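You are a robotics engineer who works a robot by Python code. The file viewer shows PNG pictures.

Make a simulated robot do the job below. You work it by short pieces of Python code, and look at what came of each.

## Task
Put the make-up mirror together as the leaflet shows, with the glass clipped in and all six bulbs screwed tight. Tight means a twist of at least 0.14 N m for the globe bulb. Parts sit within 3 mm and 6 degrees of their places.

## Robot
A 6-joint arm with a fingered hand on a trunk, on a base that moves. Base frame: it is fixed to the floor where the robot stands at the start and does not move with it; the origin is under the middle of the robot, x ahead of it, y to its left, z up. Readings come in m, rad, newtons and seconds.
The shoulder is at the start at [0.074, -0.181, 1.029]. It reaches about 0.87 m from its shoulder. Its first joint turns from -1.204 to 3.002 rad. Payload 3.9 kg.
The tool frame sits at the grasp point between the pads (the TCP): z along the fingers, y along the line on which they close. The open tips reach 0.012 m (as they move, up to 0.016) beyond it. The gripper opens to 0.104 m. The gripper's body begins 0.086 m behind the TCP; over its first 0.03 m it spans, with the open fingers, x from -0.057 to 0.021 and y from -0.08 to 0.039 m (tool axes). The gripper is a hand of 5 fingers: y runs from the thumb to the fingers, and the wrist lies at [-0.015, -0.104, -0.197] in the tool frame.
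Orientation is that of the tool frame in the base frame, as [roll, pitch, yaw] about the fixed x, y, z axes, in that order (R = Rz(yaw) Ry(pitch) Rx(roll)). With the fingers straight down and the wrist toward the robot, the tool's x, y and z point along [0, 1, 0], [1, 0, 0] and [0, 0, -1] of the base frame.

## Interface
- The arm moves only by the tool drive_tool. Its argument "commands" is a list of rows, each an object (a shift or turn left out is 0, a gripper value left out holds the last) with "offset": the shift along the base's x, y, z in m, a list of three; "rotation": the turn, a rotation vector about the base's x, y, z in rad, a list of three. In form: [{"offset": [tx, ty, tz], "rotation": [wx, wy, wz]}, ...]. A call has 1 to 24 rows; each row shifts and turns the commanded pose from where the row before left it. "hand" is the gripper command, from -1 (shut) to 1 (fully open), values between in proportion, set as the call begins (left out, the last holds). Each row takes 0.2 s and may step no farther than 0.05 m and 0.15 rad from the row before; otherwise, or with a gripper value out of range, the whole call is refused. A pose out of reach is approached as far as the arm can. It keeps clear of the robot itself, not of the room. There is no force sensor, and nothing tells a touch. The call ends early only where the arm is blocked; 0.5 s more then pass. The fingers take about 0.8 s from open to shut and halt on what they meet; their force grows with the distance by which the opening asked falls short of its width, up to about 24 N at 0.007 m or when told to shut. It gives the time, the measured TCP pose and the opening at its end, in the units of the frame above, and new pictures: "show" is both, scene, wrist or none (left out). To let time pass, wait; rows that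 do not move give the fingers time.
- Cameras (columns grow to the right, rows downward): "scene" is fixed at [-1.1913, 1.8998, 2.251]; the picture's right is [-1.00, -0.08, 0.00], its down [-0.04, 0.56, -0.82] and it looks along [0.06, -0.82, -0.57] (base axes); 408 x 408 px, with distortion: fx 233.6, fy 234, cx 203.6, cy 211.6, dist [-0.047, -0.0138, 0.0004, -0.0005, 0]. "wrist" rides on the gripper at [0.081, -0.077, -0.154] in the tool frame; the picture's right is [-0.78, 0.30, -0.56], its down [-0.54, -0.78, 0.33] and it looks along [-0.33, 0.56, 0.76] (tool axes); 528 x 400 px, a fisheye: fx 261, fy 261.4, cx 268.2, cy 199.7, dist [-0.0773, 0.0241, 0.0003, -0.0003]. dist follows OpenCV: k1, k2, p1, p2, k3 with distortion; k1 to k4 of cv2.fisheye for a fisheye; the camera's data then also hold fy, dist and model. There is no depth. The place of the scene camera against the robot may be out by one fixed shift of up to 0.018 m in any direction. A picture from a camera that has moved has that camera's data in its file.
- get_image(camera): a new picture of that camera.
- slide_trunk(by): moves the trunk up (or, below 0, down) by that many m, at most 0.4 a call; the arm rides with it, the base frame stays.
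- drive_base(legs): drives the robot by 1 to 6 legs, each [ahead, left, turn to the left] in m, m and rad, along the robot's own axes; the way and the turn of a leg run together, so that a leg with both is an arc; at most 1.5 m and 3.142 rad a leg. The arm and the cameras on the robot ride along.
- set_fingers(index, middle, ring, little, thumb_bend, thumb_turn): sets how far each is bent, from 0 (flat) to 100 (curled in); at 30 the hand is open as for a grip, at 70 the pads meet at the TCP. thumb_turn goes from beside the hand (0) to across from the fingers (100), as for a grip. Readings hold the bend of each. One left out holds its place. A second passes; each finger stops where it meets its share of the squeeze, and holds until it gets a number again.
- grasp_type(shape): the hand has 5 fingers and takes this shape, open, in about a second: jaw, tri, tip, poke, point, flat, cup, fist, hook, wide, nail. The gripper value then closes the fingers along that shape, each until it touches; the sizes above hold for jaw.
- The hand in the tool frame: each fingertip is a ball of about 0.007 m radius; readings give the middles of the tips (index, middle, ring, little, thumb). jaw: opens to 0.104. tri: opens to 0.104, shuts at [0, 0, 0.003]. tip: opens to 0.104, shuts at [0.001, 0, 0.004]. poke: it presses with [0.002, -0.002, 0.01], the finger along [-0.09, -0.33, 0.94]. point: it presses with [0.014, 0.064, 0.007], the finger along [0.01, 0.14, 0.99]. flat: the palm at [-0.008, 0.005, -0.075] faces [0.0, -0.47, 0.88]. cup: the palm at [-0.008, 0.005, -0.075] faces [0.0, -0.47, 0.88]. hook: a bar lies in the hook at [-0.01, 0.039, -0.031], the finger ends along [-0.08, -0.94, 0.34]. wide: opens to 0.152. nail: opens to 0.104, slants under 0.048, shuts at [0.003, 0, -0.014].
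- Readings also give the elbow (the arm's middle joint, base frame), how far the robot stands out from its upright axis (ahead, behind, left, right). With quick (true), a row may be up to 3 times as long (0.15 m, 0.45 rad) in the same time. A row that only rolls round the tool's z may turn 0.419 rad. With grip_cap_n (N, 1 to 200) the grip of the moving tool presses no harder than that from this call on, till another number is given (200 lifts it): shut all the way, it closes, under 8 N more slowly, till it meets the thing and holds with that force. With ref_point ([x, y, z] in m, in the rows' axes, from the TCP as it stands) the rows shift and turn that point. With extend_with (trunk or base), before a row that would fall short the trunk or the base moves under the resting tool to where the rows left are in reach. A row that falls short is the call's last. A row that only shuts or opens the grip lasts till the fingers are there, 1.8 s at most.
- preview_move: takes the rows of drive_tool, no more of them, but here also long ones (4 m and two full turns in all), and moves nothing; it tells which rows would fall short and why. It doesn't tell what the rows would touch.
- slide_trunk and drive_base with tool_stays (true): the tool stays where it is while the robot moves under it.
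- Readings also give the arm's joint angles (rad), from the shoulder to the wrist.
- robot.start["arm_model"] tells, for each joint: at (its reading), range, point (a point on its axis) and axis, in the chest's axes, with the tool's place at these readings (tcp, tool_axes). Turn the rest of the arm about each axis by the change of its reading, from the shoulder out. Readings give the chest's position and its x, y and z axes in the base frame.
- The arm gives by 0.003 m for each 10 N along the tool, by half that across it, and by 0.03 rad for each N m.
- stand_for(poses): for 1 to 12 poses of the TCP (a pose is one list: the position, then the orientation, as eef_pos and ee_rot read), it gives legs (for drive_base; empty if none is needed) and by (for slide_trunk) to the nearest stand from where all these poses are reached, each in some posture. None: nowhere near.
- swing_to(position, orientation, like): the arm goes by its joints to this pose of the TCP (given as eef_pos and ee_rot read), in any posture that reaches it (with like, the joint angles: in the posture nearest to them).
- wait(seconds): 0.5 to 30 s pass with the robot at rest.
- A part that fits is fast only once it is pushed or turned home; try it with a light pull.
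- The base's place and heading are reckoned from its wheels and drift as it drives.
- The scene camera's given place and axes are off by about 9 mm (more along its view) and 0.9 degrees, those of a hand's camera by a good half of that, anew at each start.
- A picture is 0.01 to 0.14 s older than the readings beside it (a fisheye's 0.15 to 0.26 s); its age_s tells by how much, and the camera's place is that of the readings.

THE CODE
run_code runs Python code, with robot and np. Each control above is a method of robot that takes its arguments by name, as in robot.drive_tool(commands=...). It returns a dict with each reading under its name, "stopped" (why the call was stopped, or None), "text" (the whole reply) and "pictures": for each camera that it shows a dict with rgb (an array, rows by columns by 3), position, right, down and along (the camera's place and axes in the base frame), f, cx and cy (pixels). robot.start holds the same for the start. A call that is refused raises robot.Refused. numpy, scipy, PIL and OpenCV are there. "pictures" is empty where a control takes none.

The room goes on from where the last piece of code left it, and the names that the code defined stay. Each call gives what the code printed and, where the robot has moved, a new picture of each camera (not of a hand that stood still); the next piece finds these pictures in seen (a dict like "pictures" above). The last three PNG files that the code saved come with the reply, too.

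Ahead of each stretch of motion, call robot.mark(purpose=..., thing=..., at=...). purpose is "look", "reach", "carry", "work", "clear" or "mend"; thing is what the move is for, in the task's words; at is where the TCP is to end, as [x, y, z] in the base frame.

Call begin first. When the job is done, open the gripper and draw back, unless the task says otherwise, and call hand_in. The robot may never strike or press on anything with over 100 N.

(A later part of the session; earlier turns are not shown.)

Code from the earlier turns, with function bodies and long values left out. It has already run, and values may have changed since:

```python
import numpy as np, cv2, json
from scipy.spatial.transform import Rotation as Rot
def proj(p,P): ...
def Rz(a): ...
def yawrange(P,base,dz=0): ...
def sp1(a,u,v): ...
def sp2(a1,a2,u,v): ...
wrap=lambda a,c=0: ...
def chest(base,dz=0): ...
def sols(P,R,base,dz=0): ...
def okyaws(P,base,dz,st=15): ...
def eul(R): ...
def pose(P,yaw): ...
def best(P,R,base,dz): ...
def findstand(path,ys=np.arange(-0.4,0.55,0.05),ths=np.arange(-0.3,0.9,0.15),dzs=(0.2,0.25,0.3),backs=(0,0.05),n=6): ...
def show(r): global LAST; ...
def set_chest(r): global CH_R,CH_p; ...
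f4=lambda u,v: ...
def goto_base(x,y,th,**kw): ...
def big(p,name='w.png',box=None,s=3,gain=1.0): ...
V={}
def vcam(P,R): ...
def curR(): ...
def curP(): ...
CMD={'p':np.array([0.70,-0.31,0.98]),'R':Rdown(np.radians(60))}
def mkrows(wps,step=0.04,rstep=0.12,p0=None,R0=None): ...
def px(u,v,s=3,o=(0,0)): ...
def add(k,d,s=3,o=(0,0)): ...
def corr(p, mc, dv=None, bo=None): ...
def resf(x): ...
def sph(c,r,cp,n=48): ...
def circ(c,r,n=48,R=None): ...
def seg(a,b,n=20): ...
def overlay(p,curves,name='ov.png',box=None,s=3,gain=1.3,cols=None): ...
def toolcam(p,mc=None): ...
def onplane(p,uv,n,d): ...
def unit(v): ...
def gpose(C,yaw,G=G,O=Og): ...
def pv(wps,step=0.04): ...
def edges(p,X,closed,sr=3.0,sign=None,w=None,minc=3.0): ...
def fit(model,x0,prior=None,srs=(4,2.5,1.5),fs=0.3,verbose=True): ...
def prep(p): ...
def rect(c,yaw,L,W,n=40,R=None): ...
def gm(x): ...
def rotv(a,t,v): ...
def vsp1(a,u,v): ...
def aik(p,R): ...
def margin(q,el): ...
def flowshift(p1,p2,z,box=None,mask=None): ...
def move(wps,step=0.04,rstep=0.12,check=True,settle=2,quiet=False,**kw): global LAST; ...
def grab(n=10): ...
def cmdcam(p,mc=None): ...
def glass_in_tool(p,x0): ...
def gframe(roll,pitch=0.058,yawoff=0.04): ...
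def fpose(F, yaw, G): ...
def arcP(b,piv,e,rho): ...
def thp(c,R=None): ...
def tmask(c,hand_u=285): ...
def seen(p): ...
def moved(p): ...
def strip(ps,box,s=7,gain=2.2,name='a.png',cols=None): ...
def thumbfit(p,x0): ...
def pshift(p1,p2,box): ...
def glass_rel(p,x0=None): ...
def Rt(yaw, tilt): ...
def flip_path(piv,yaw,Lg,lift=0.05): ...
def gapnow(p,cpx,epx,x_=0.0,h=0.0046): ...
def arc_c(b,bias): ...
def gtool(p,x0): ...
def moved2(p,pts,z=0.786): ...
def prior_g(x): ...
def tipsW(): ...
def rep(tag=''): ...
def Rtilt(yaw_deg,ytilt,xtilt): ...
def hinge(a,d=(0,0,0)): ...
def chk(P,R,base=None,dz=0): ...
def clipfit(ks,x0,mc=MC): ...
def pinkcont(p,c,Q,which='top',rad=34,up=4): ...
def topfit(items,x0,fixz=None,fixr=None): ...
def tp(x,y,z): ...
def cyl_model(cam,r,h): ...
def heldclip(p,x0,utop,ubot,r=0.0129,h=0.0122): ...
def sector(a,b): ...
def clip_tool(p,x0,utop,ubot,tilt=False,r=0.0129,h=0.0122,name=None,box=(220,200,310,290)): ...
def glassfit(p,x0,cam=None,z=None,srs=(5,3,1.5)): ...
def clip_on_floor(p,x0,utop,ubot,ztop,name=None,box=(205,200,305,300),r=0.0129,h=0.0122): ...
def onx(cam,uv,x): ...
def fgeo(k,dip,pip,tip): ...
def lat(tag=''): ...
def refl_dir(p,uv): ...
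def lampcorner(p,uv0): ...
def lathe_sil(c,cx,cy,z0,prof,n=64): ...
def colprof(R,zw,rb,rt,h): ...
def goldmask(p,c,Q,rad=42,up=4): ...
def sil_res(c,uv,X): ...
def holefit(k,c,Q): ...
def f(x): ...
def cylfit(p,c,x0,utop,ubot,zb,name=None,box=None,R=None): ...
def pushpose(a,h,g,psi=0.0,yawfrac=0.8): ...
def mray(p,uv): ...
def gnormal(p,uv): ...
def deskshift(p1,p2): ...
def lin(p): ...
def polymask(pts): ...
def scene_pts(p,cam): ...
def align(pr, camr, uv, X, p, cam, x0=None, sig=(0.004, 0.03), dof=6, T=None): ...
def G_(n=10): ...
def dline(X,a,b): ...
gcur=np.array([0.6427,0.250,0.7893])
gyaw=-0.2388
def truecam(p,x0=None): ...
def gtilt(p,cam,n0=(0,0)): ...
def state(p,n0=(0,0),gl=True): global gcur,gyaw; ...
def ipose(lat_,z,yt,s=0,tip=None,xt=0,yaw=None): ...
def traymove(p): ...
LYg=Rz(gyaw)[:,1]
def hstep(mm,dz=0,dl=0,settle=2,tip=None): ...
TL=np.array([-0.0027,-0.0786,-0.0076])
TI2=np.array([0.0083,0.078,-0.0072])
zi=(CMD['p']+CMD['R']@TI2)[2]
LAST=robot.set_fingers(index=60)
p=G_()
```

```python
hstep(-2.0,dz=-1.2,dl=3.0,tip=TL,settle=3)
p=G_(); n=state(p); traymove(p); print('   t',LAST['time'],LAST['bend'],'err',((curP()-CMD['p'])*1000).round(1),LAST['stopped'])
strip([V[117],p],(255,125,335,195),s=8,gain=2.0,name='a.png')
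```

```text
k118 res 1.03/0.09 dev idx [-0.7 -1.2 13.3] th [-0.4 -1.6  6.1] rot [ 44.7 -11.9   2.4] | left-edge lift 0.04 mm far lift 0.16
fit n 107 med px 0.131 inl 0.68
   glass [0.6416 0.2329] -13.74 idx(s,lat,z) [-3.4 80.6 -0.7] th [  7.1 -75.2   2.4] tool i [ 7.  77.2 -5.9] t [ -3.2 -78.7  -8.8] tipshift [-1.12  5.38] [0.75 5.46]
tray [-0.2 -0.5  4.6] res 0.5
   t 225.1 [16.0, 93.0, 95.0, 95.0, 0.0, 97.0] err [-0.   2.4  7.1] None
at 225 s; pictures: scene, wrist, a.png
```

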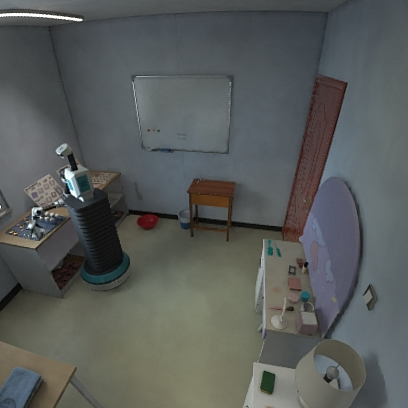

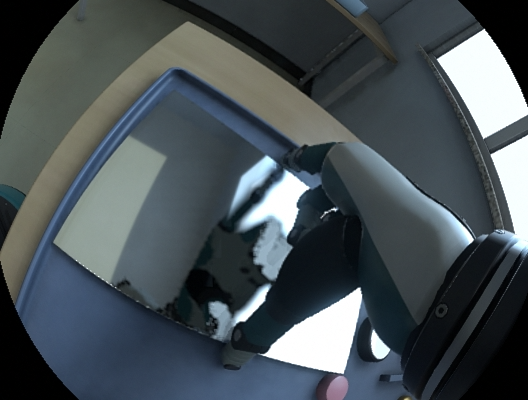

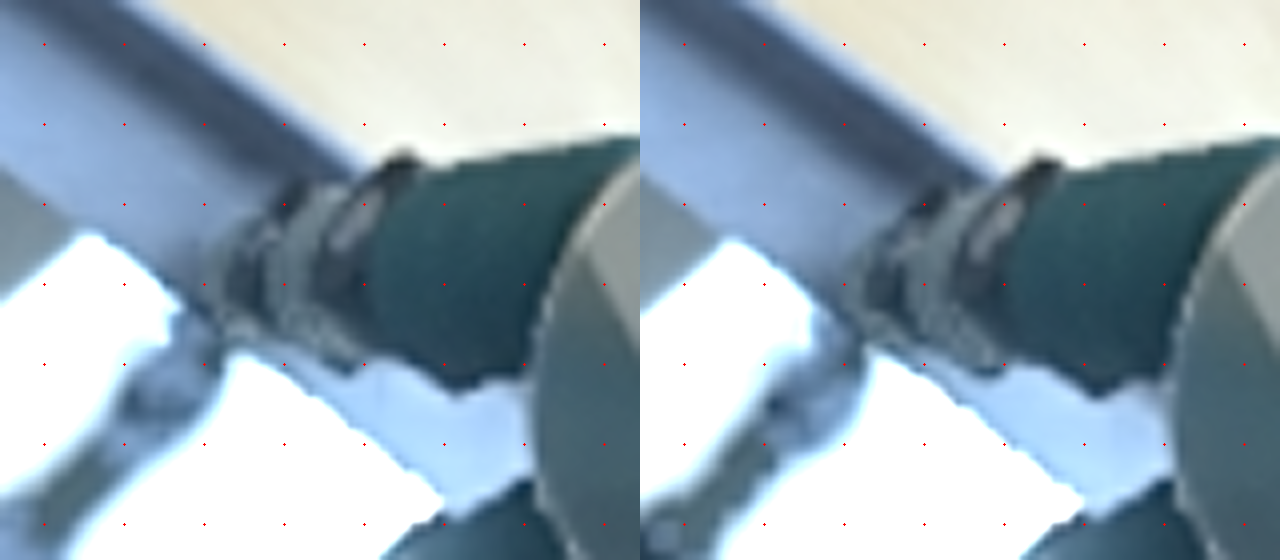

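```python
LAST=robot.set_fingers(thumb_bend=60)
p=G_(); n=state(p); traymove(p); print('   t',LAST['time'],LAST['bend'],'err',((curP()-CMD['p'])*1000).round(1),LAST['stopped'])
strip([V[118],p],(255,125,335,195),s=8,gain=2.0,name='a.png')
strip([V[118],p],(200,305,280,375),s=8,gain=2.0,name='b.png')
```

```text
k119 res 1.02/0.09 dev idx [-0.6 -1.1 13.6] th [-0.2 -1.4  6.7] rot [ 42.7 -11.8   3. ] | left-edge lift 0.03 mm far lift 0.15
fit n 96 med px 0.139 inl 0.71
   glass [0.6423 0.2365] -13.66 idx(s,lat,z) [-3.1 77.2 -0.4] th [  6.6 -77.9   1.3] tool i [ 7.  77.2 -5.9] t [ -2.5 -77.9  -7.2] tipshift [-0.79  0.97] [4.36 3.34]
tray [ 0.1 -0.   0.8] res 0.5
   t 226.0 [16.0, 93.0, 95.0, 95.0, 5.0, 97.0] err [0.1 2.3 7.4] None
at 226 s; pictures: scene, wrist, a.png, b.png
```

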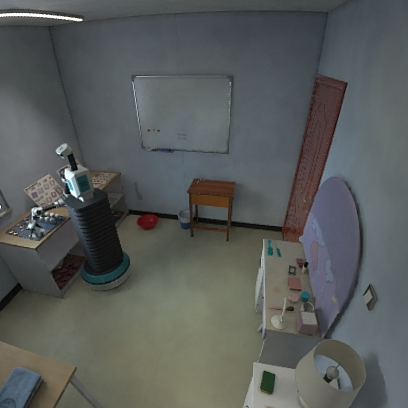

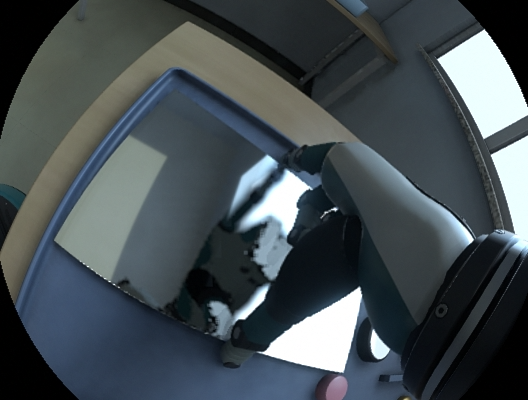

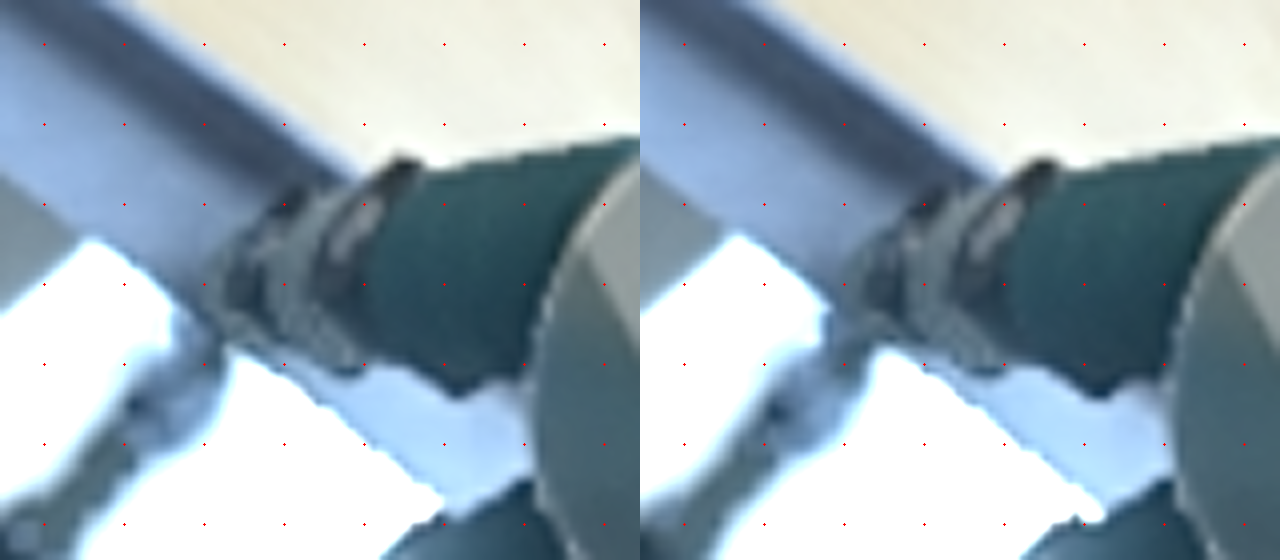

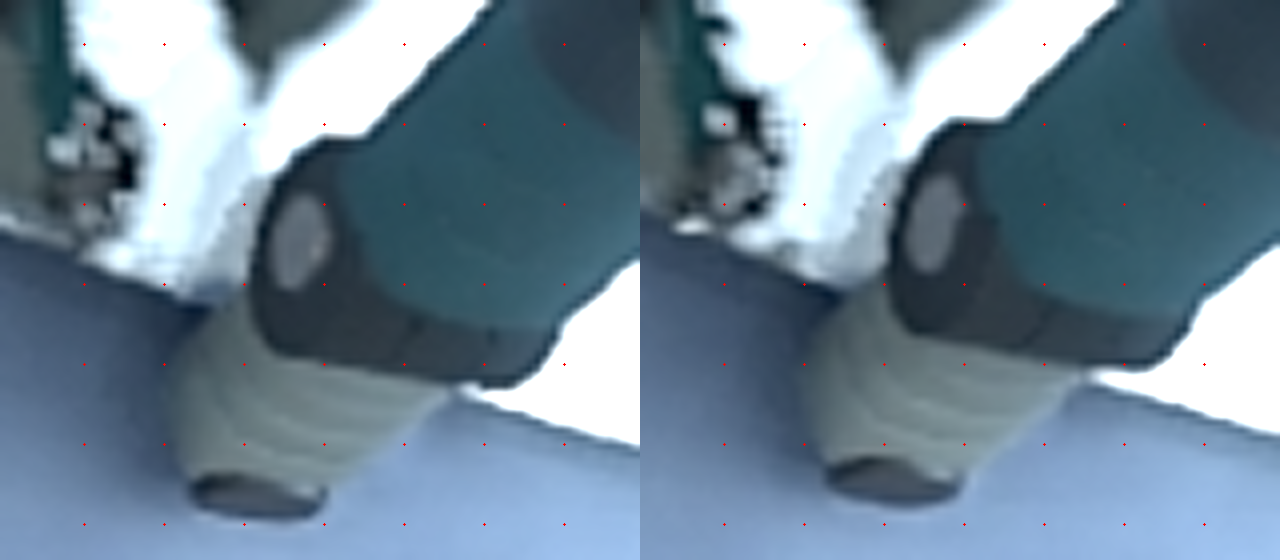

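```python
gcur[:2]=(0.6417,0.2340)
def state(p,n0=(0,0),gl=True):
    global gcur,gyaw
    cam,x=truecam(p); r1=align.res; cc=cmdcam(p)
    dR=Rot.from_rotvec(x[3:]).as_matrix()
    Wt=(p['cp']+p['tips']@p['cR'].T-cc['position'])@dR.T+cam['position']; Wc=p['cp']+p['tips']@p['cR'].T
    n=gtilt(p,cam,n0); r2=align.res
    print('k%d dev idx %s th %s rot %s | LEFT-EDGE LIFT %.2f far %.2f (res %.2f)'%(p['k'],((Wt-Wc)[0]*1000).round(1),((Wt-Wc)[4]*1000).round(1),(x[3:]*1000).round(1),-n[1]*138,-n[0]*228,r2))
    if gl:
        def model(x):
            ss=rect(np.array([x[0],x[1],0.7893]),x[2],0.228,0.138); return [(prep(cam),s,False,{}) for s in ss[1:]]
        xg=fit(model,[gcur[0],gcur[1],gyaw],srs=(3.5,2,1.5),verbose=False); gcur=np.array([xg[0],xg[1],0.7893]); gyaw=xg[2]
    lo=(Wt-gcur)@Rz(gyaw)*1000
    print('   glass',gcur[:2].round(4),round(np.degrees(gyaw),2),'idx',lo[0].round(1),'th',lo[4].round(1),'tool i',(p['tips'][0]*1000).round(1),'t',(p['tips'][4]*1000).round(1),'d %.1f'%(1000*np.linalg.norm(p['tips'][0]-p['tips'][4])),p['bend'])
    p['cam']=cam; return n
for i in range(3):
    hstep(-1.3,dz=1.3,settle=2); p=G_(); n=state(p)
    if np.linalg.norm(p['tips'][0]-p['tips'][4])<0.150: break
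strip([V[119],p],(255,125,335,195),s=8,gain=2.0,name='a.png')
strip([V[119],p],(200,305,280,375),s=8,gain=2.0,name='b.png')
```

```text
k120 dev idx [-0.4 -0.4 13.4] th [ 0.3 -0.8  6.4] rot [ 43.6 -11.2   5. ] | LEFT-EDGE LIFT 0.02 far 0.12 (res 0.08)
   glass [0.6421 0.2362] -13.7 idx [-2.9 78.2 -0.7] th [  6.7 -76.2   1.6] tool i [ 7.  77.2 -5.9] t [ -2.1 -77.2  -6.5] d 154.7 [16.0, 93.0, 95.0, 95.0, 7.0, 97.0]
k121 dev idx [-0.7 -0.6 13.7] th [ 0.2 -1.1  6.7] rot [ 44.4 -12.7   6.7] | LEFT-EDGE LIFT -0.00 far 0.11 (res 0.11)
   glass [0.6423 0.2367] -13.73 idx [-2.3 76.6 -0.6] th [  6.3 -75.3   2.7] tool i [ 6.  76.6 -5.6] t [ -1.7 -75.4  -6.2] d 152.2 [16.0, 93.0, 95.0, 95.0, 12.0, 97.0]
k122 dev idx [-0.5 -0.1 13.2] th [ 0.6 -0.6  6.2] rot [ 44.6 -11.6   8. ] | LEFT-EDGE LIFT 0.01 far 0.11 (res 0.09)
   glass [0.6425 0.2387] -13.71 idx [-1.4 75.9  0.2] th [  6.1 -75.6   2.7] tool i [ 5.5 77.3 -7. ] t [ -1.  -74.2  -5.4] d 151.6 [16.0, 93.0, 95.0, 95.0, 8.0, 97.0]
at 228 s; pictures: scene, wrist, a.png, b.png
```

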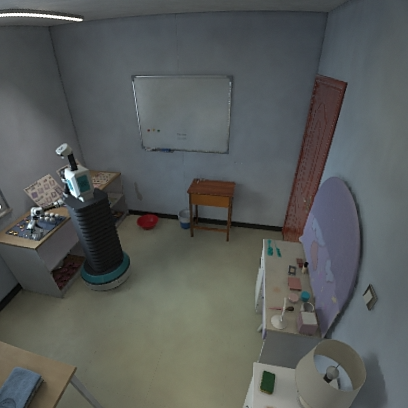

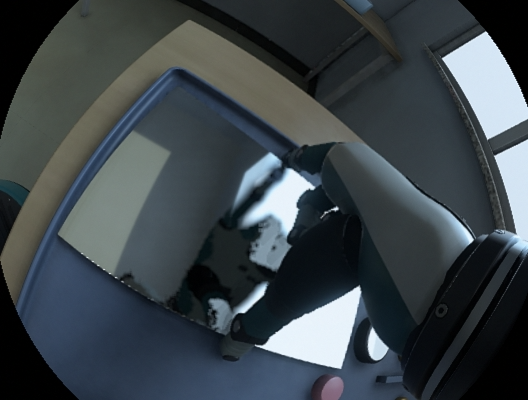

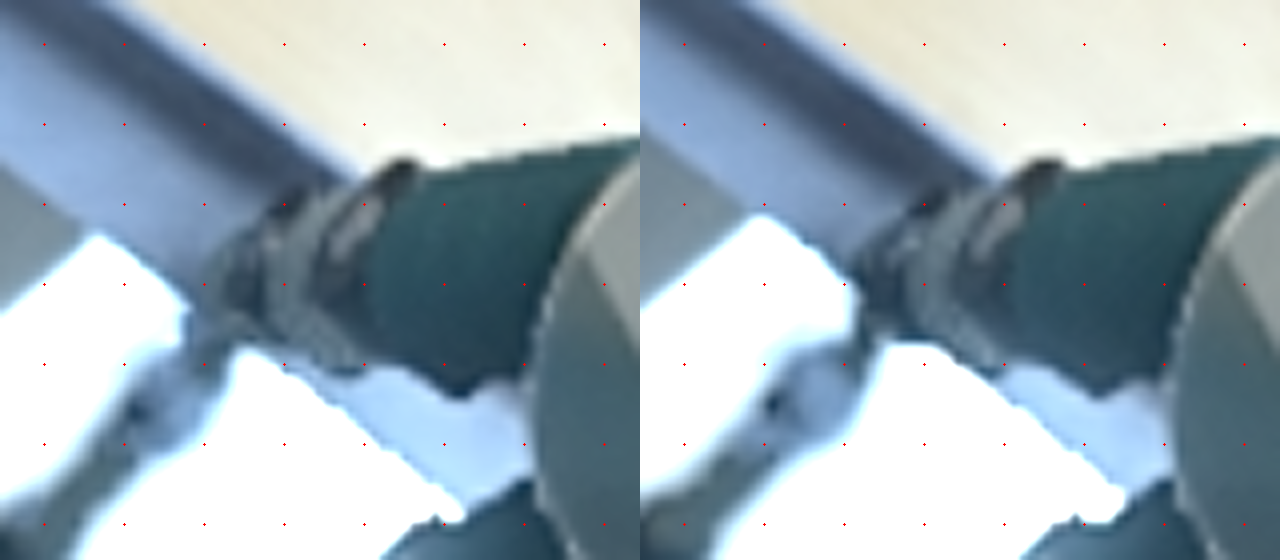

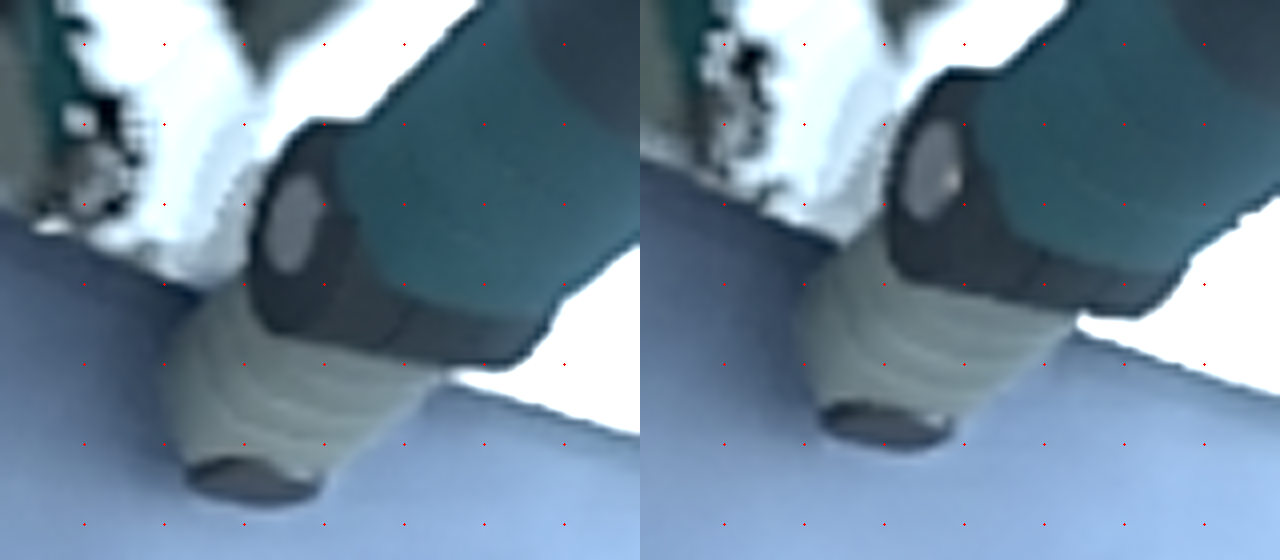

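```python
for i in range(2):
    hstep(-0.8,dz=0.8,settle=3); p=G_(); n=state(p)
    if np.linalg.norm(p['tips'][0]-p['tips'][4])<0.1485: break
strip([V[122],p],(255,125,335,195),s=8,gain=2.0,name='a.png')
strip([V[122],p],(200,305,280,375),s=8,gain=2.0,name='b.png')
```

```text
k123 dev idx [-0.6 -0.7 13.3] th [ 0.5 -1.2  6.4] rot [ 44.3 -12.3   8. ] | LEFT-EDGE LIFT 0.00 far 0.13 (res 0.10)
   glass [0.6426 0.2387] -13.74 idx [-1.5 75.1  0.4] th [  7.3 -74.6   2. ] tool i [ 5.5 77.3 -7. ] t [ -2.2 -72.5  -3.8] d 150.0 [16.0, 93.0, 95.0, 95.0, 17.0, 97.0]
k124 dev idx [-1.  -0.5 13.1] th [ 0.1 -1.   5.9] rot [ 46.3 -11.1   8.1] | LEFT-EDGE LIFT -0.00 far 0.10 (res 0.10)
   glass [0.6426 0.2389] -13.75 idx [-2.8 76.3  0.3] th [  7.  -74.7   2.3] tool i [ 6.4 78.5 -7.2] t [ -2.2 -72.5  -3.8] d 151.3 [16.0, 93.0, 95.0, 95.0, 14.0, 97.0]
at 230 s; pictures: scene, wrist, a.png, b.png
```

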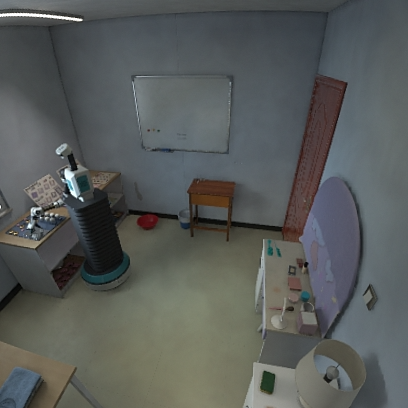

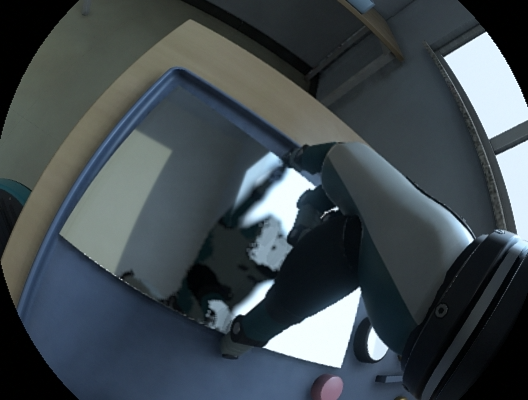

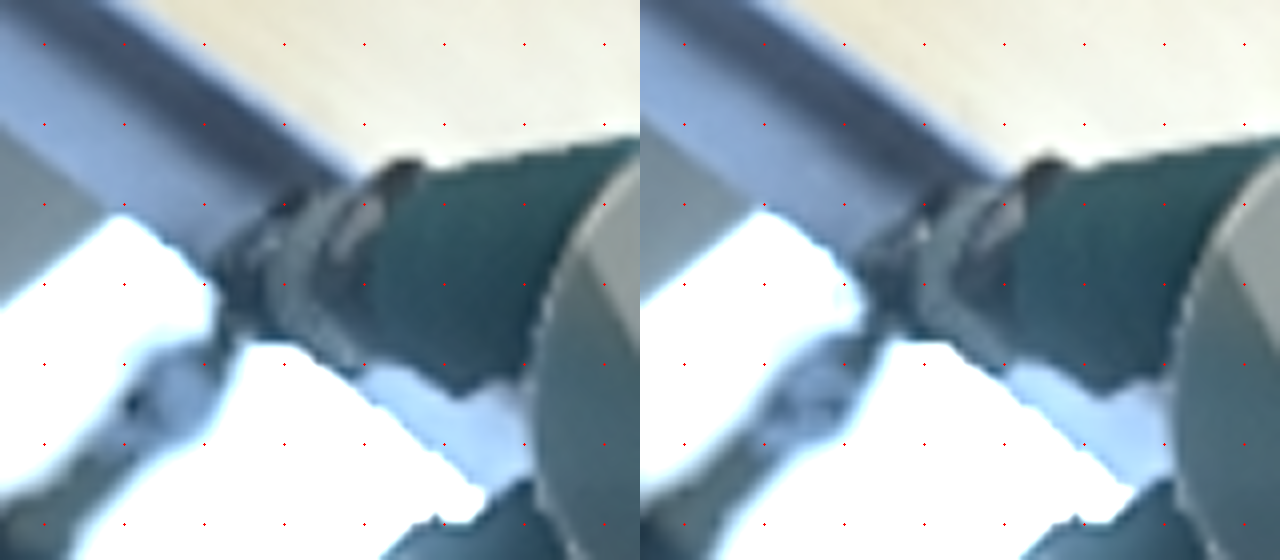

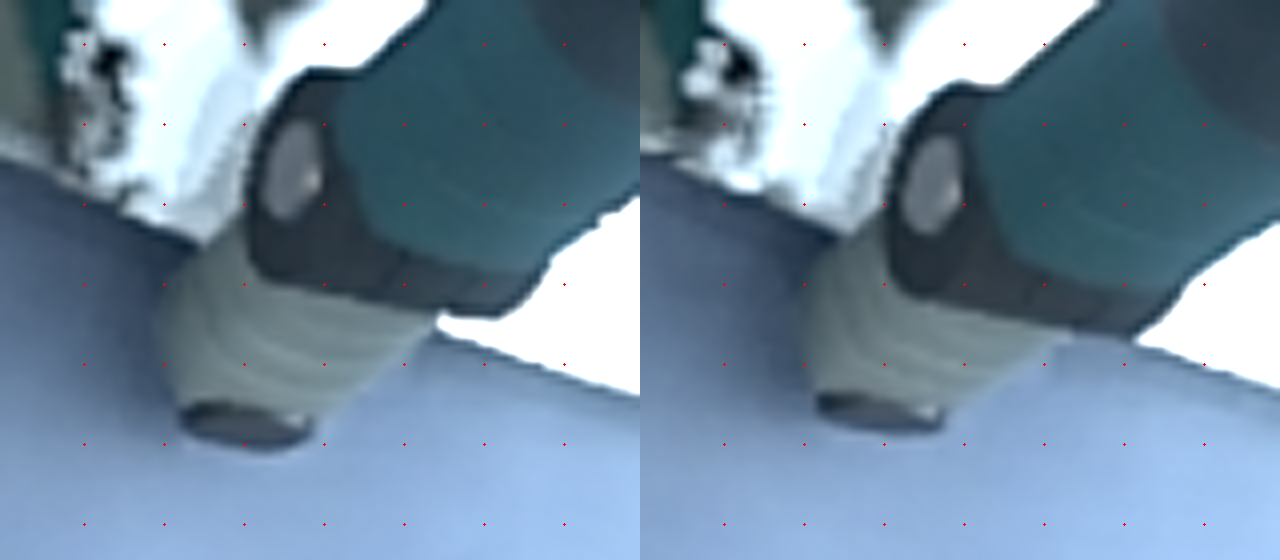

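```python
for i in range(3):
    hstep(1.65,dz=0.35,settle=2); p=G_(); n=state(p,n)
    if np.linalg.norm(p['tips'][0]-p['tips'][4])<0.146: break
strip([V[124],p],(255,125,335,195),s=8,gain=2.0,name='a.png')
strip([V[124],p],(200,305,280,375),s=8,gain=2.0,name='b.png')
```

```text
k125 dev idx [-0.7 -0.9 11.2] th [-0.5 -1.1  5.1] rot [ 39.  -14.3   1.5] | LEFT-EDGE LIFT 0.02 far 0.18 (res 0.09)
   glass [0.6426 0.2389] -13.81 idx [-2.5 76.1  0.4] th [  6.4 -74.9   1.7] tool i [ 6.4 78.5 -7.2] t [ -2.2 -72.5  -3.8] d 151.3 [16.0, 93.0, 95.0, 95.0, 18.0, 97.0]
k126 dev idx [-0.4 -1.2  9.2] th [ 0.1 -1.4  5.4] rot [24.7 -5.8  3.7] | LEFT-EDGE LIFT -0.01 far 0.11 (res 0.09)
   glass [0.6426 0.2391] -13.75 idx [-2.8 75.2 -0.4] th [  5.2 -76.    2.4] tool i [ 7.2 78.  -6.4] t [ -0.3 -73.2  -3.7] d 151.4 [16.0, 93.0, 95.0, 95.0, 17.0, 97.0]
k127 dev idx [-0.6 -0.6  7.4] th [-0.2 -0.7  4.3] rot [19.2 -7.3  2.7] | LEFT-EDGE LIFT 0.02 far 0.19 (res 0.08)
   glass [0.6425 0.2396] -13.81 idx [-3.  75.3 -0.3] th [  5.  -75.9   1.7] tool i [ 7.2 78.  -6.4] t [ -0.3 -73.2  -3.7] d 151.4 [16.0, 93.0, 95.0, 95.0, 14.0, 97.0]
at 233 s; pictures: scene, wrist, a.png, b.png
```

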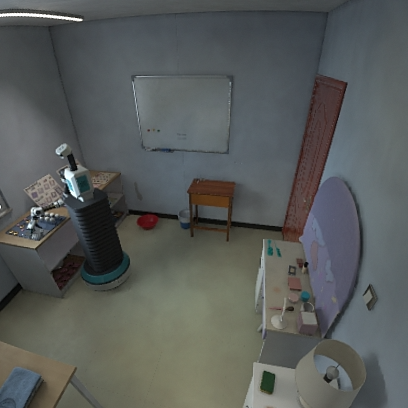

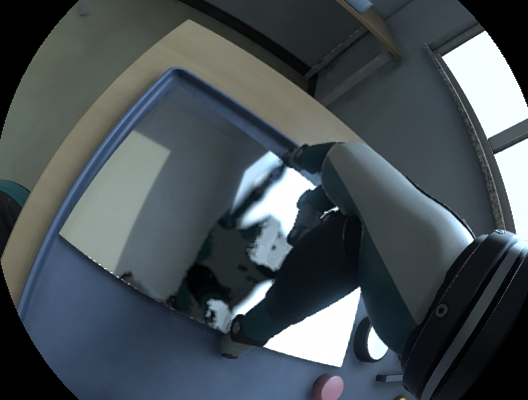

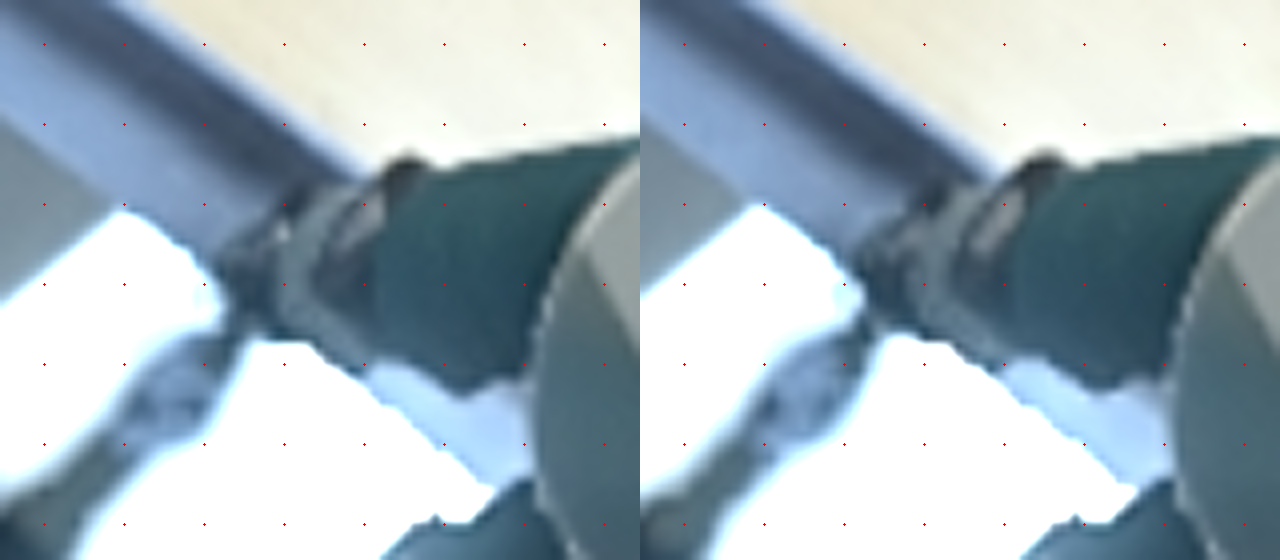

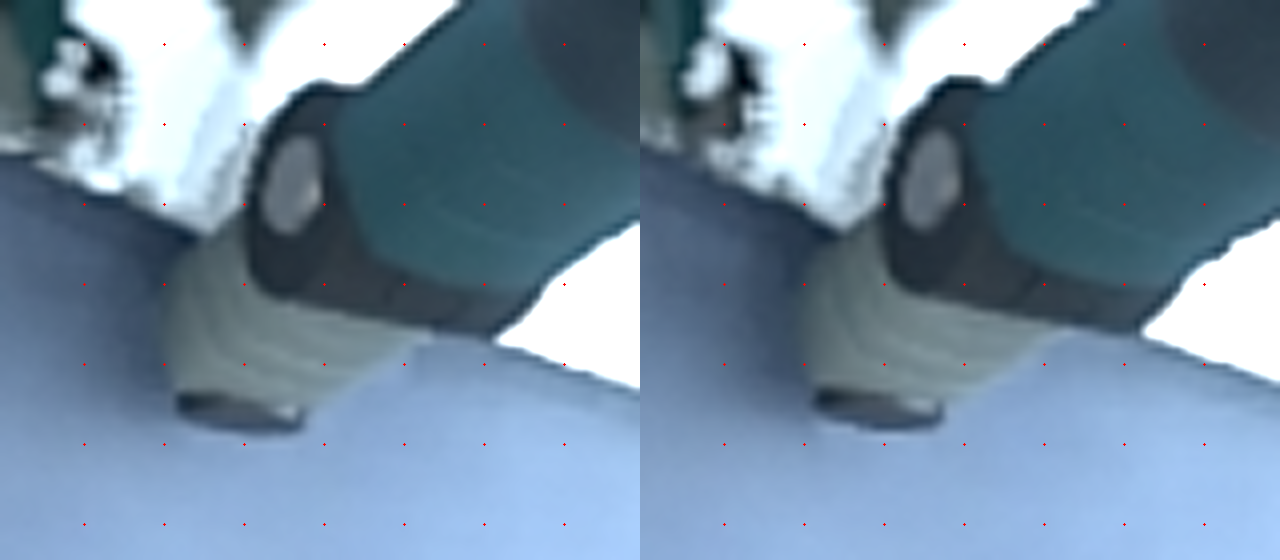

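```python
for i in range(3):
    hstep(1.3,dz=0.2,settle=2); p=G_(); n=state(p,n)
    if np.linalg.norm(p['tips'][0]-p['tips'][4])<0.146: break
strip([V[127],p],(255,125,335,195),s=8,gain=2.0,name='a.png')
strip([V[127],p],(200,305,280,375),s=8,gain=2.0,name='b.png')
```

```text
k128 dev idx [-1.  -0.5  6. ] th [-0.8 -0.6  3.3] rot [17.4 -3.   1.6] | LEFT-EDGE LIFT 0.05 far 0.17 (res 0.09)
   glass [0.6425 0.2398] -13.8 idx [-3.4 75.2 -0.2] th [  5.2 -75.5   1.7] tool i [ 7.2 78.  -6.4] t [ -1.1 -72.7  -4.6] d 150.9 [16.0, 93.0, 95.0, 95.0, 4.0, 97.0]
k129 dev idx [-0.6 -0.8  4.8] th [-0.5 -0.8  3.4] rot [ 8.7 -4.4  0.7] | LEFT-EDGE LIFT 0.02 far 0.15 (res 0.09)
   glass [0.6425 0.2394] -13.79 idx [-2.8 75.1  1.1] th [  5.5 -75.3   2. ] tool i [ 7.  77.7 -7.3] t [ -1.1 -72.7  -4.6] d 150.6 [16.0, 93.0, 95.0, 95.0, 8.0, 97.0]
k130 dev idx [-0.9 -0.8  3.7] th [-0.8 -0.8  2.9] rot [ 4.6 -4.5  0.4] | LEFT-EDGE LIFT 0.04 far 0.18 (res 0.09)
   glass [0.6424 0.2396] -13.79 idx [-3.  74.9  1.5] th [  6.4 -75.4   1. ] tool i [ 7.  77.7 -7.3] t [ -2.3 -72.6  -3.9] d 150.6 [17.0, 93.0, 95.0, 95.0, 18.0, 97.0]
at 235 s; pictures: scene, wrist, a.png, b.png
```

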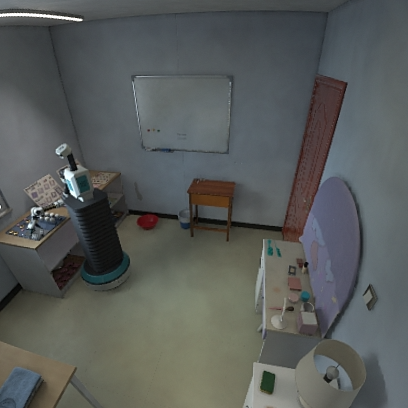

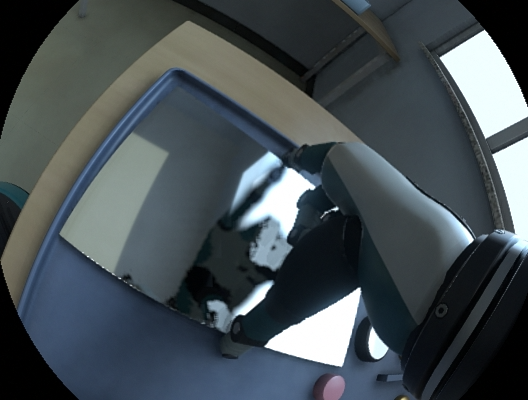

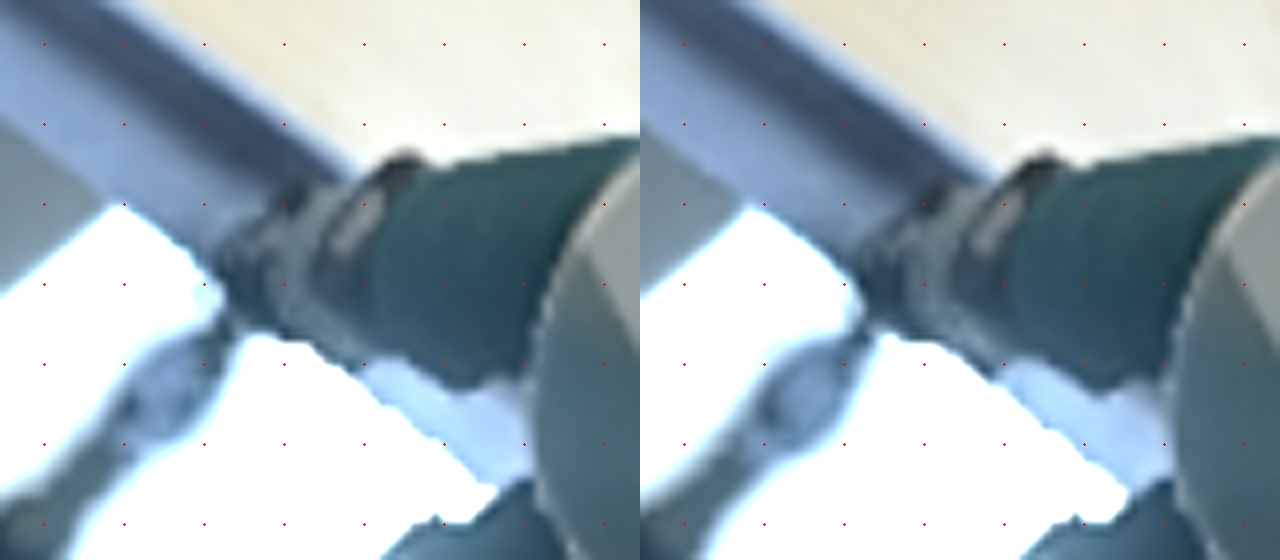

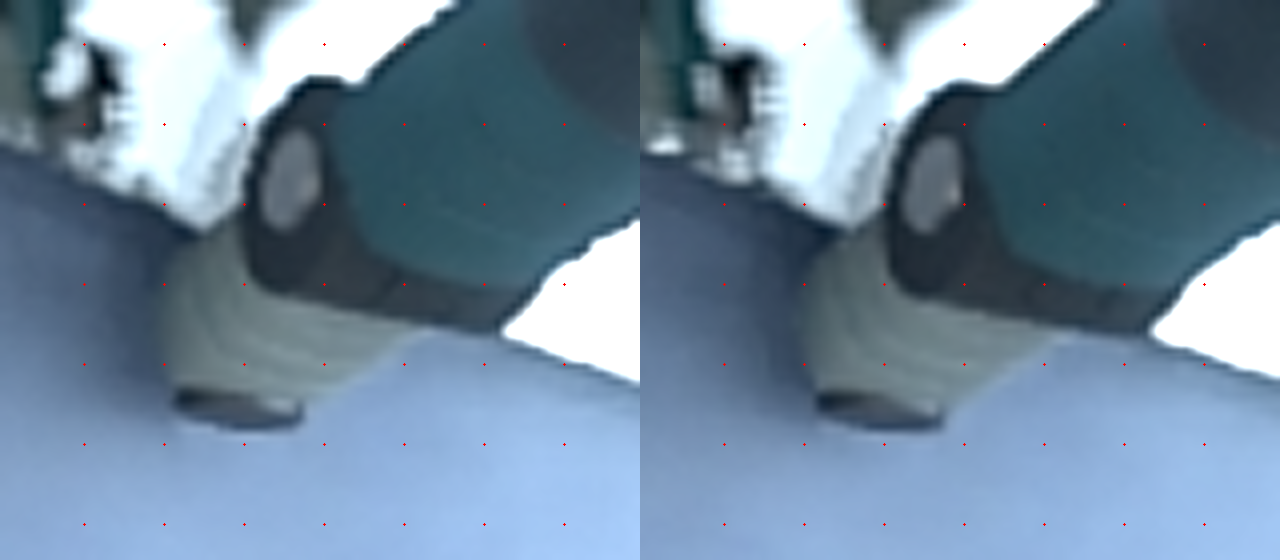

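```python
for i in range(4):
    hstep(1.0,dz=0.0,settle=2); p=G_(); n=state(p,n)
    if np.linalg.norm(p['tips'][0]-p['tips'][4])<0.147: break
strip([V[130],p],(255,125,335,195),s=8,gain=2.0,name='a.png')
```

```text
k131 dev idx [-1.2 -1.   3.1] th [-1.2 -1.   3.1] rot [-0.3 -1.9  0.4] | LEFT-EDGE LIFT 0.03 far 0.17 (res 0.08)
   glass [0.6422 0.2394] -13.73 idx [-2.7 73.2  0.2] th [  6.  -76.1   2.4] tool i [ 6.7 76.1 -5.7] t [ -2.1 -73.2  -5.1] d 149.6 [17.0, 93.0, 95.0, 95.0, 14.0, 97.0]
k132 dev idx [-0.4 -0.3  3.2] th [-0.1 -0.3  3.2] rot [-0.5 -1.1  1.8] | LEFT-EDGE LIFT 0.01 far 0.12 (res 0.08)
   glass [0.6423 0.2391] -13.69 idx [-2.3 73.7  0.9] th [  6.4 -75.6   2.1] tool i [ 6.9 75.4 -5.2] t [ -1.8 -73.9  -4.6] d 149.6 [17.0, 93.0, 95.0, 95.0, 12.0, 97.0]
k133 dev idx [-0.6 -0.   3. ] th [-0.2 -0.1  3. ] rot [-1.1 -3.2  2.2] | LEFT-EDGE LIFT 0.02 far 0.12 (res 0.08)
   glass [0.6422 0.2391] -13.75 idx [-2.6 73.9  1.6] th [  6.4 -75.4   1.9] tool i [ 6.9 75.4 -5.2] t [ -1.8 -73.9  -4.6] d 149.6 [18.0, 93.0, 95.0, 95.0, 11.0, 97.0]
k134 dev idx [-0.7  0.2  2.6] th [-0.3  0.1  2.5] rot [ 0.5 -2.6  2.5] | LEFT-EDGE LIFT 0.04 far 0.15 (res 0.08)
   glass [0.6421 0.2392] -13.71 idx [-2.5 72.9  1.7] th [  6.3 -75.2   1.3] tool i [ 6.8 74.2 -4.6] t [ -1.8 -73.9  -4.6] d 148.3 [18.0, 93.0, 95.0, 95.0, 11.0, 97.0]
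at 238 s; pictures: scene, wrist, a.png
```

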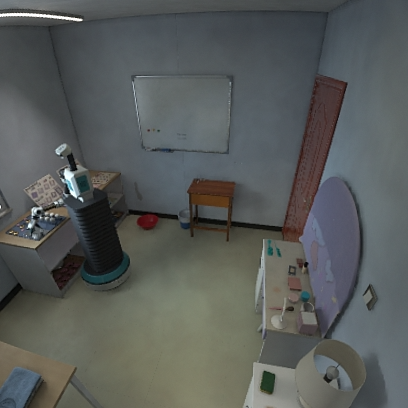

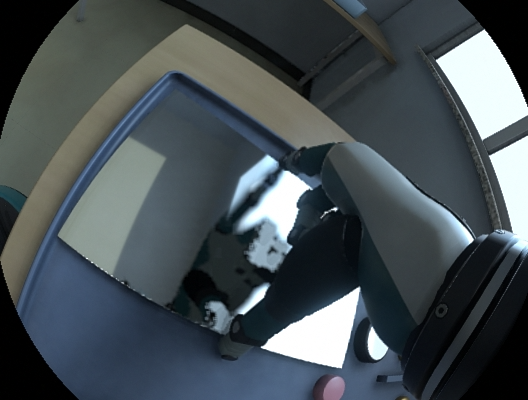

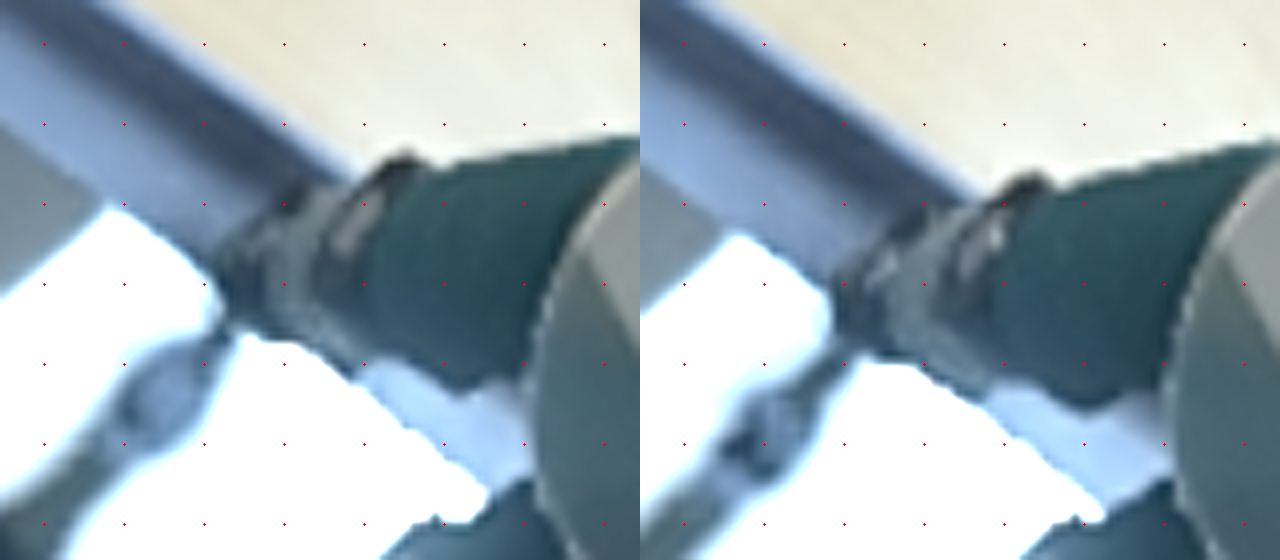

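```python
for k in (22,27,30,33,34,35):
    p=V[k]; tc=toolcam(p); print(k,proj(tc,p['tips'][[0,4]]).round(1))
strip([V[22],V[30]],(215,215,315,315),s=7,gain=2.2,name='a.png')
strip([V[33],V[34]],(215,215,315,315),s=7,gain=2.2,name='b.png')
strip([V[27],V[28]],(215,215,315,315),s=7,gain=2.2,name='c.png')
```

```text
22 [[274.5 219.1]
 [260.8 264.2]]
27 [[300.7 132.1]
 [261.4 267.9]]
30 [[277.  214.8]
 [261.3 269.6]]
33 [[277.  214.8]
 [261.3 269.6]]
34 [[277.  214.8]
 [261.3 269.6]]
35 [[277.  214.8]
 [261.3 269.6]]
at 238 s; pictures: a.png, b.png, c.png
```

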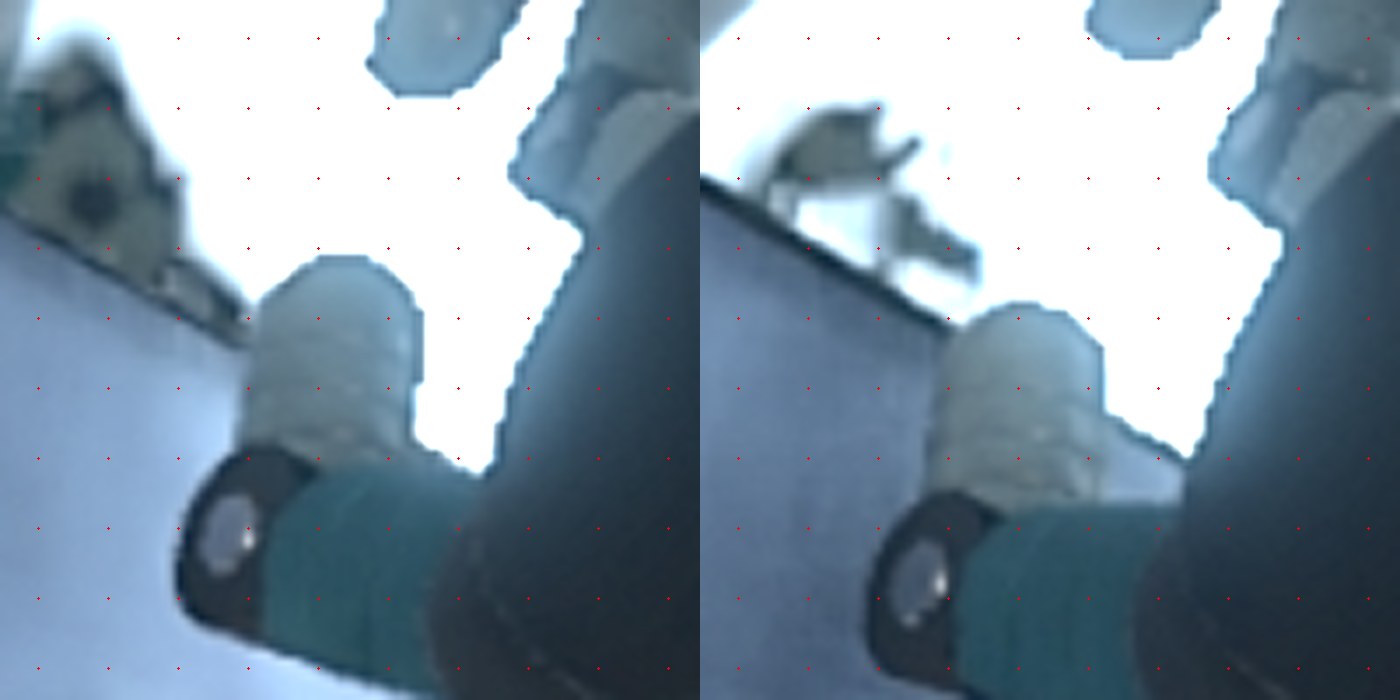

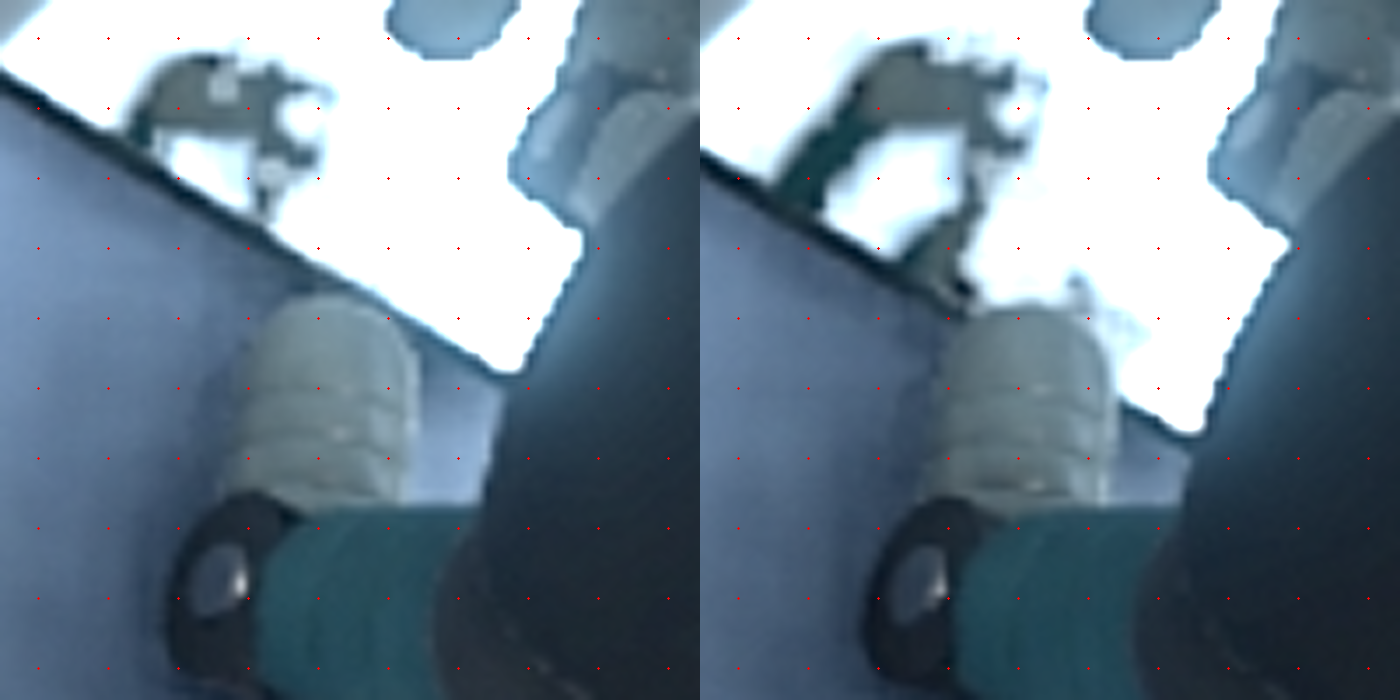

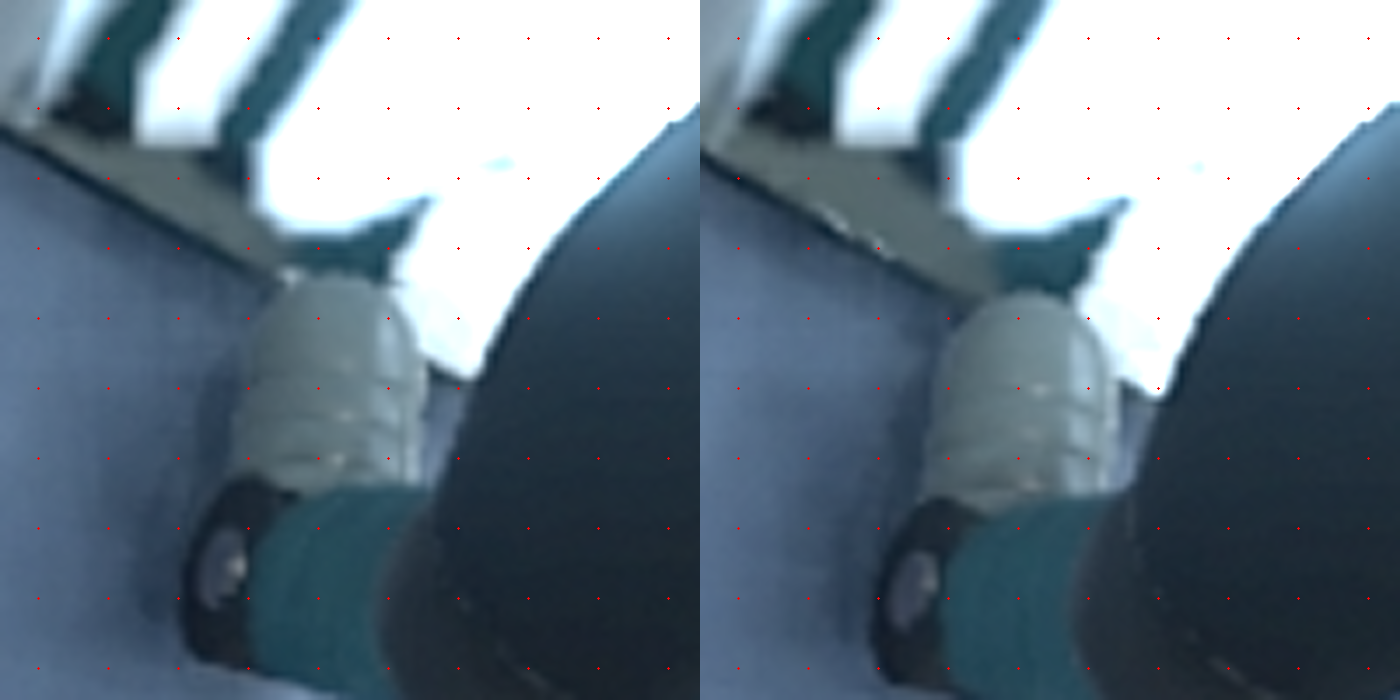

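```python
robot.mark(purpose='mend',thing='glass',at=[float(v) for v in CMD['p']-np.array([0,0,0.0086])])
LAST=robot.set_fingers(index=15,thumb_bend=4); print(LAST['fingertips'][0],LAST['fingertips'][4],LAST['bend'])
move([(CMD['p']-np.array([0,0,0.0086]),CMD['R'],0.0045)],settle=2,quiet=True)
p=G_(); n=state(p)
strip([V[134],p],(255,125,335,195),s=8,gain=2.0,name='a.png')
```

```text
[0.0074, 0.0759, -0.0057] [-0.0013, -0.0776, -0.0071] [17.0, 93.0, 95.0, 95.0, 5.0, 97.0]
k135 dev idx [-0.4 -0.1  5.2] th [-0.3 -0.1  6.3] rot [-7.2 -0.7  0.4] | LEFT-EDGE LIFT 0.04 far 0.17 (res 0.07)
   glass [0.6417 0.2366] -13.67 idx [-2.3 82.7  0.7] th [  5.2 -74.3  -2. ] tool i [ 6.8 81.7 -9.6] t [ -0.9 -75.3  -6. ] d 157.2 [12.0, 93.0, 95.0, 95.0, 11.0, 97.0]
at 241 s; pictures: scene, wrist, a.png
```

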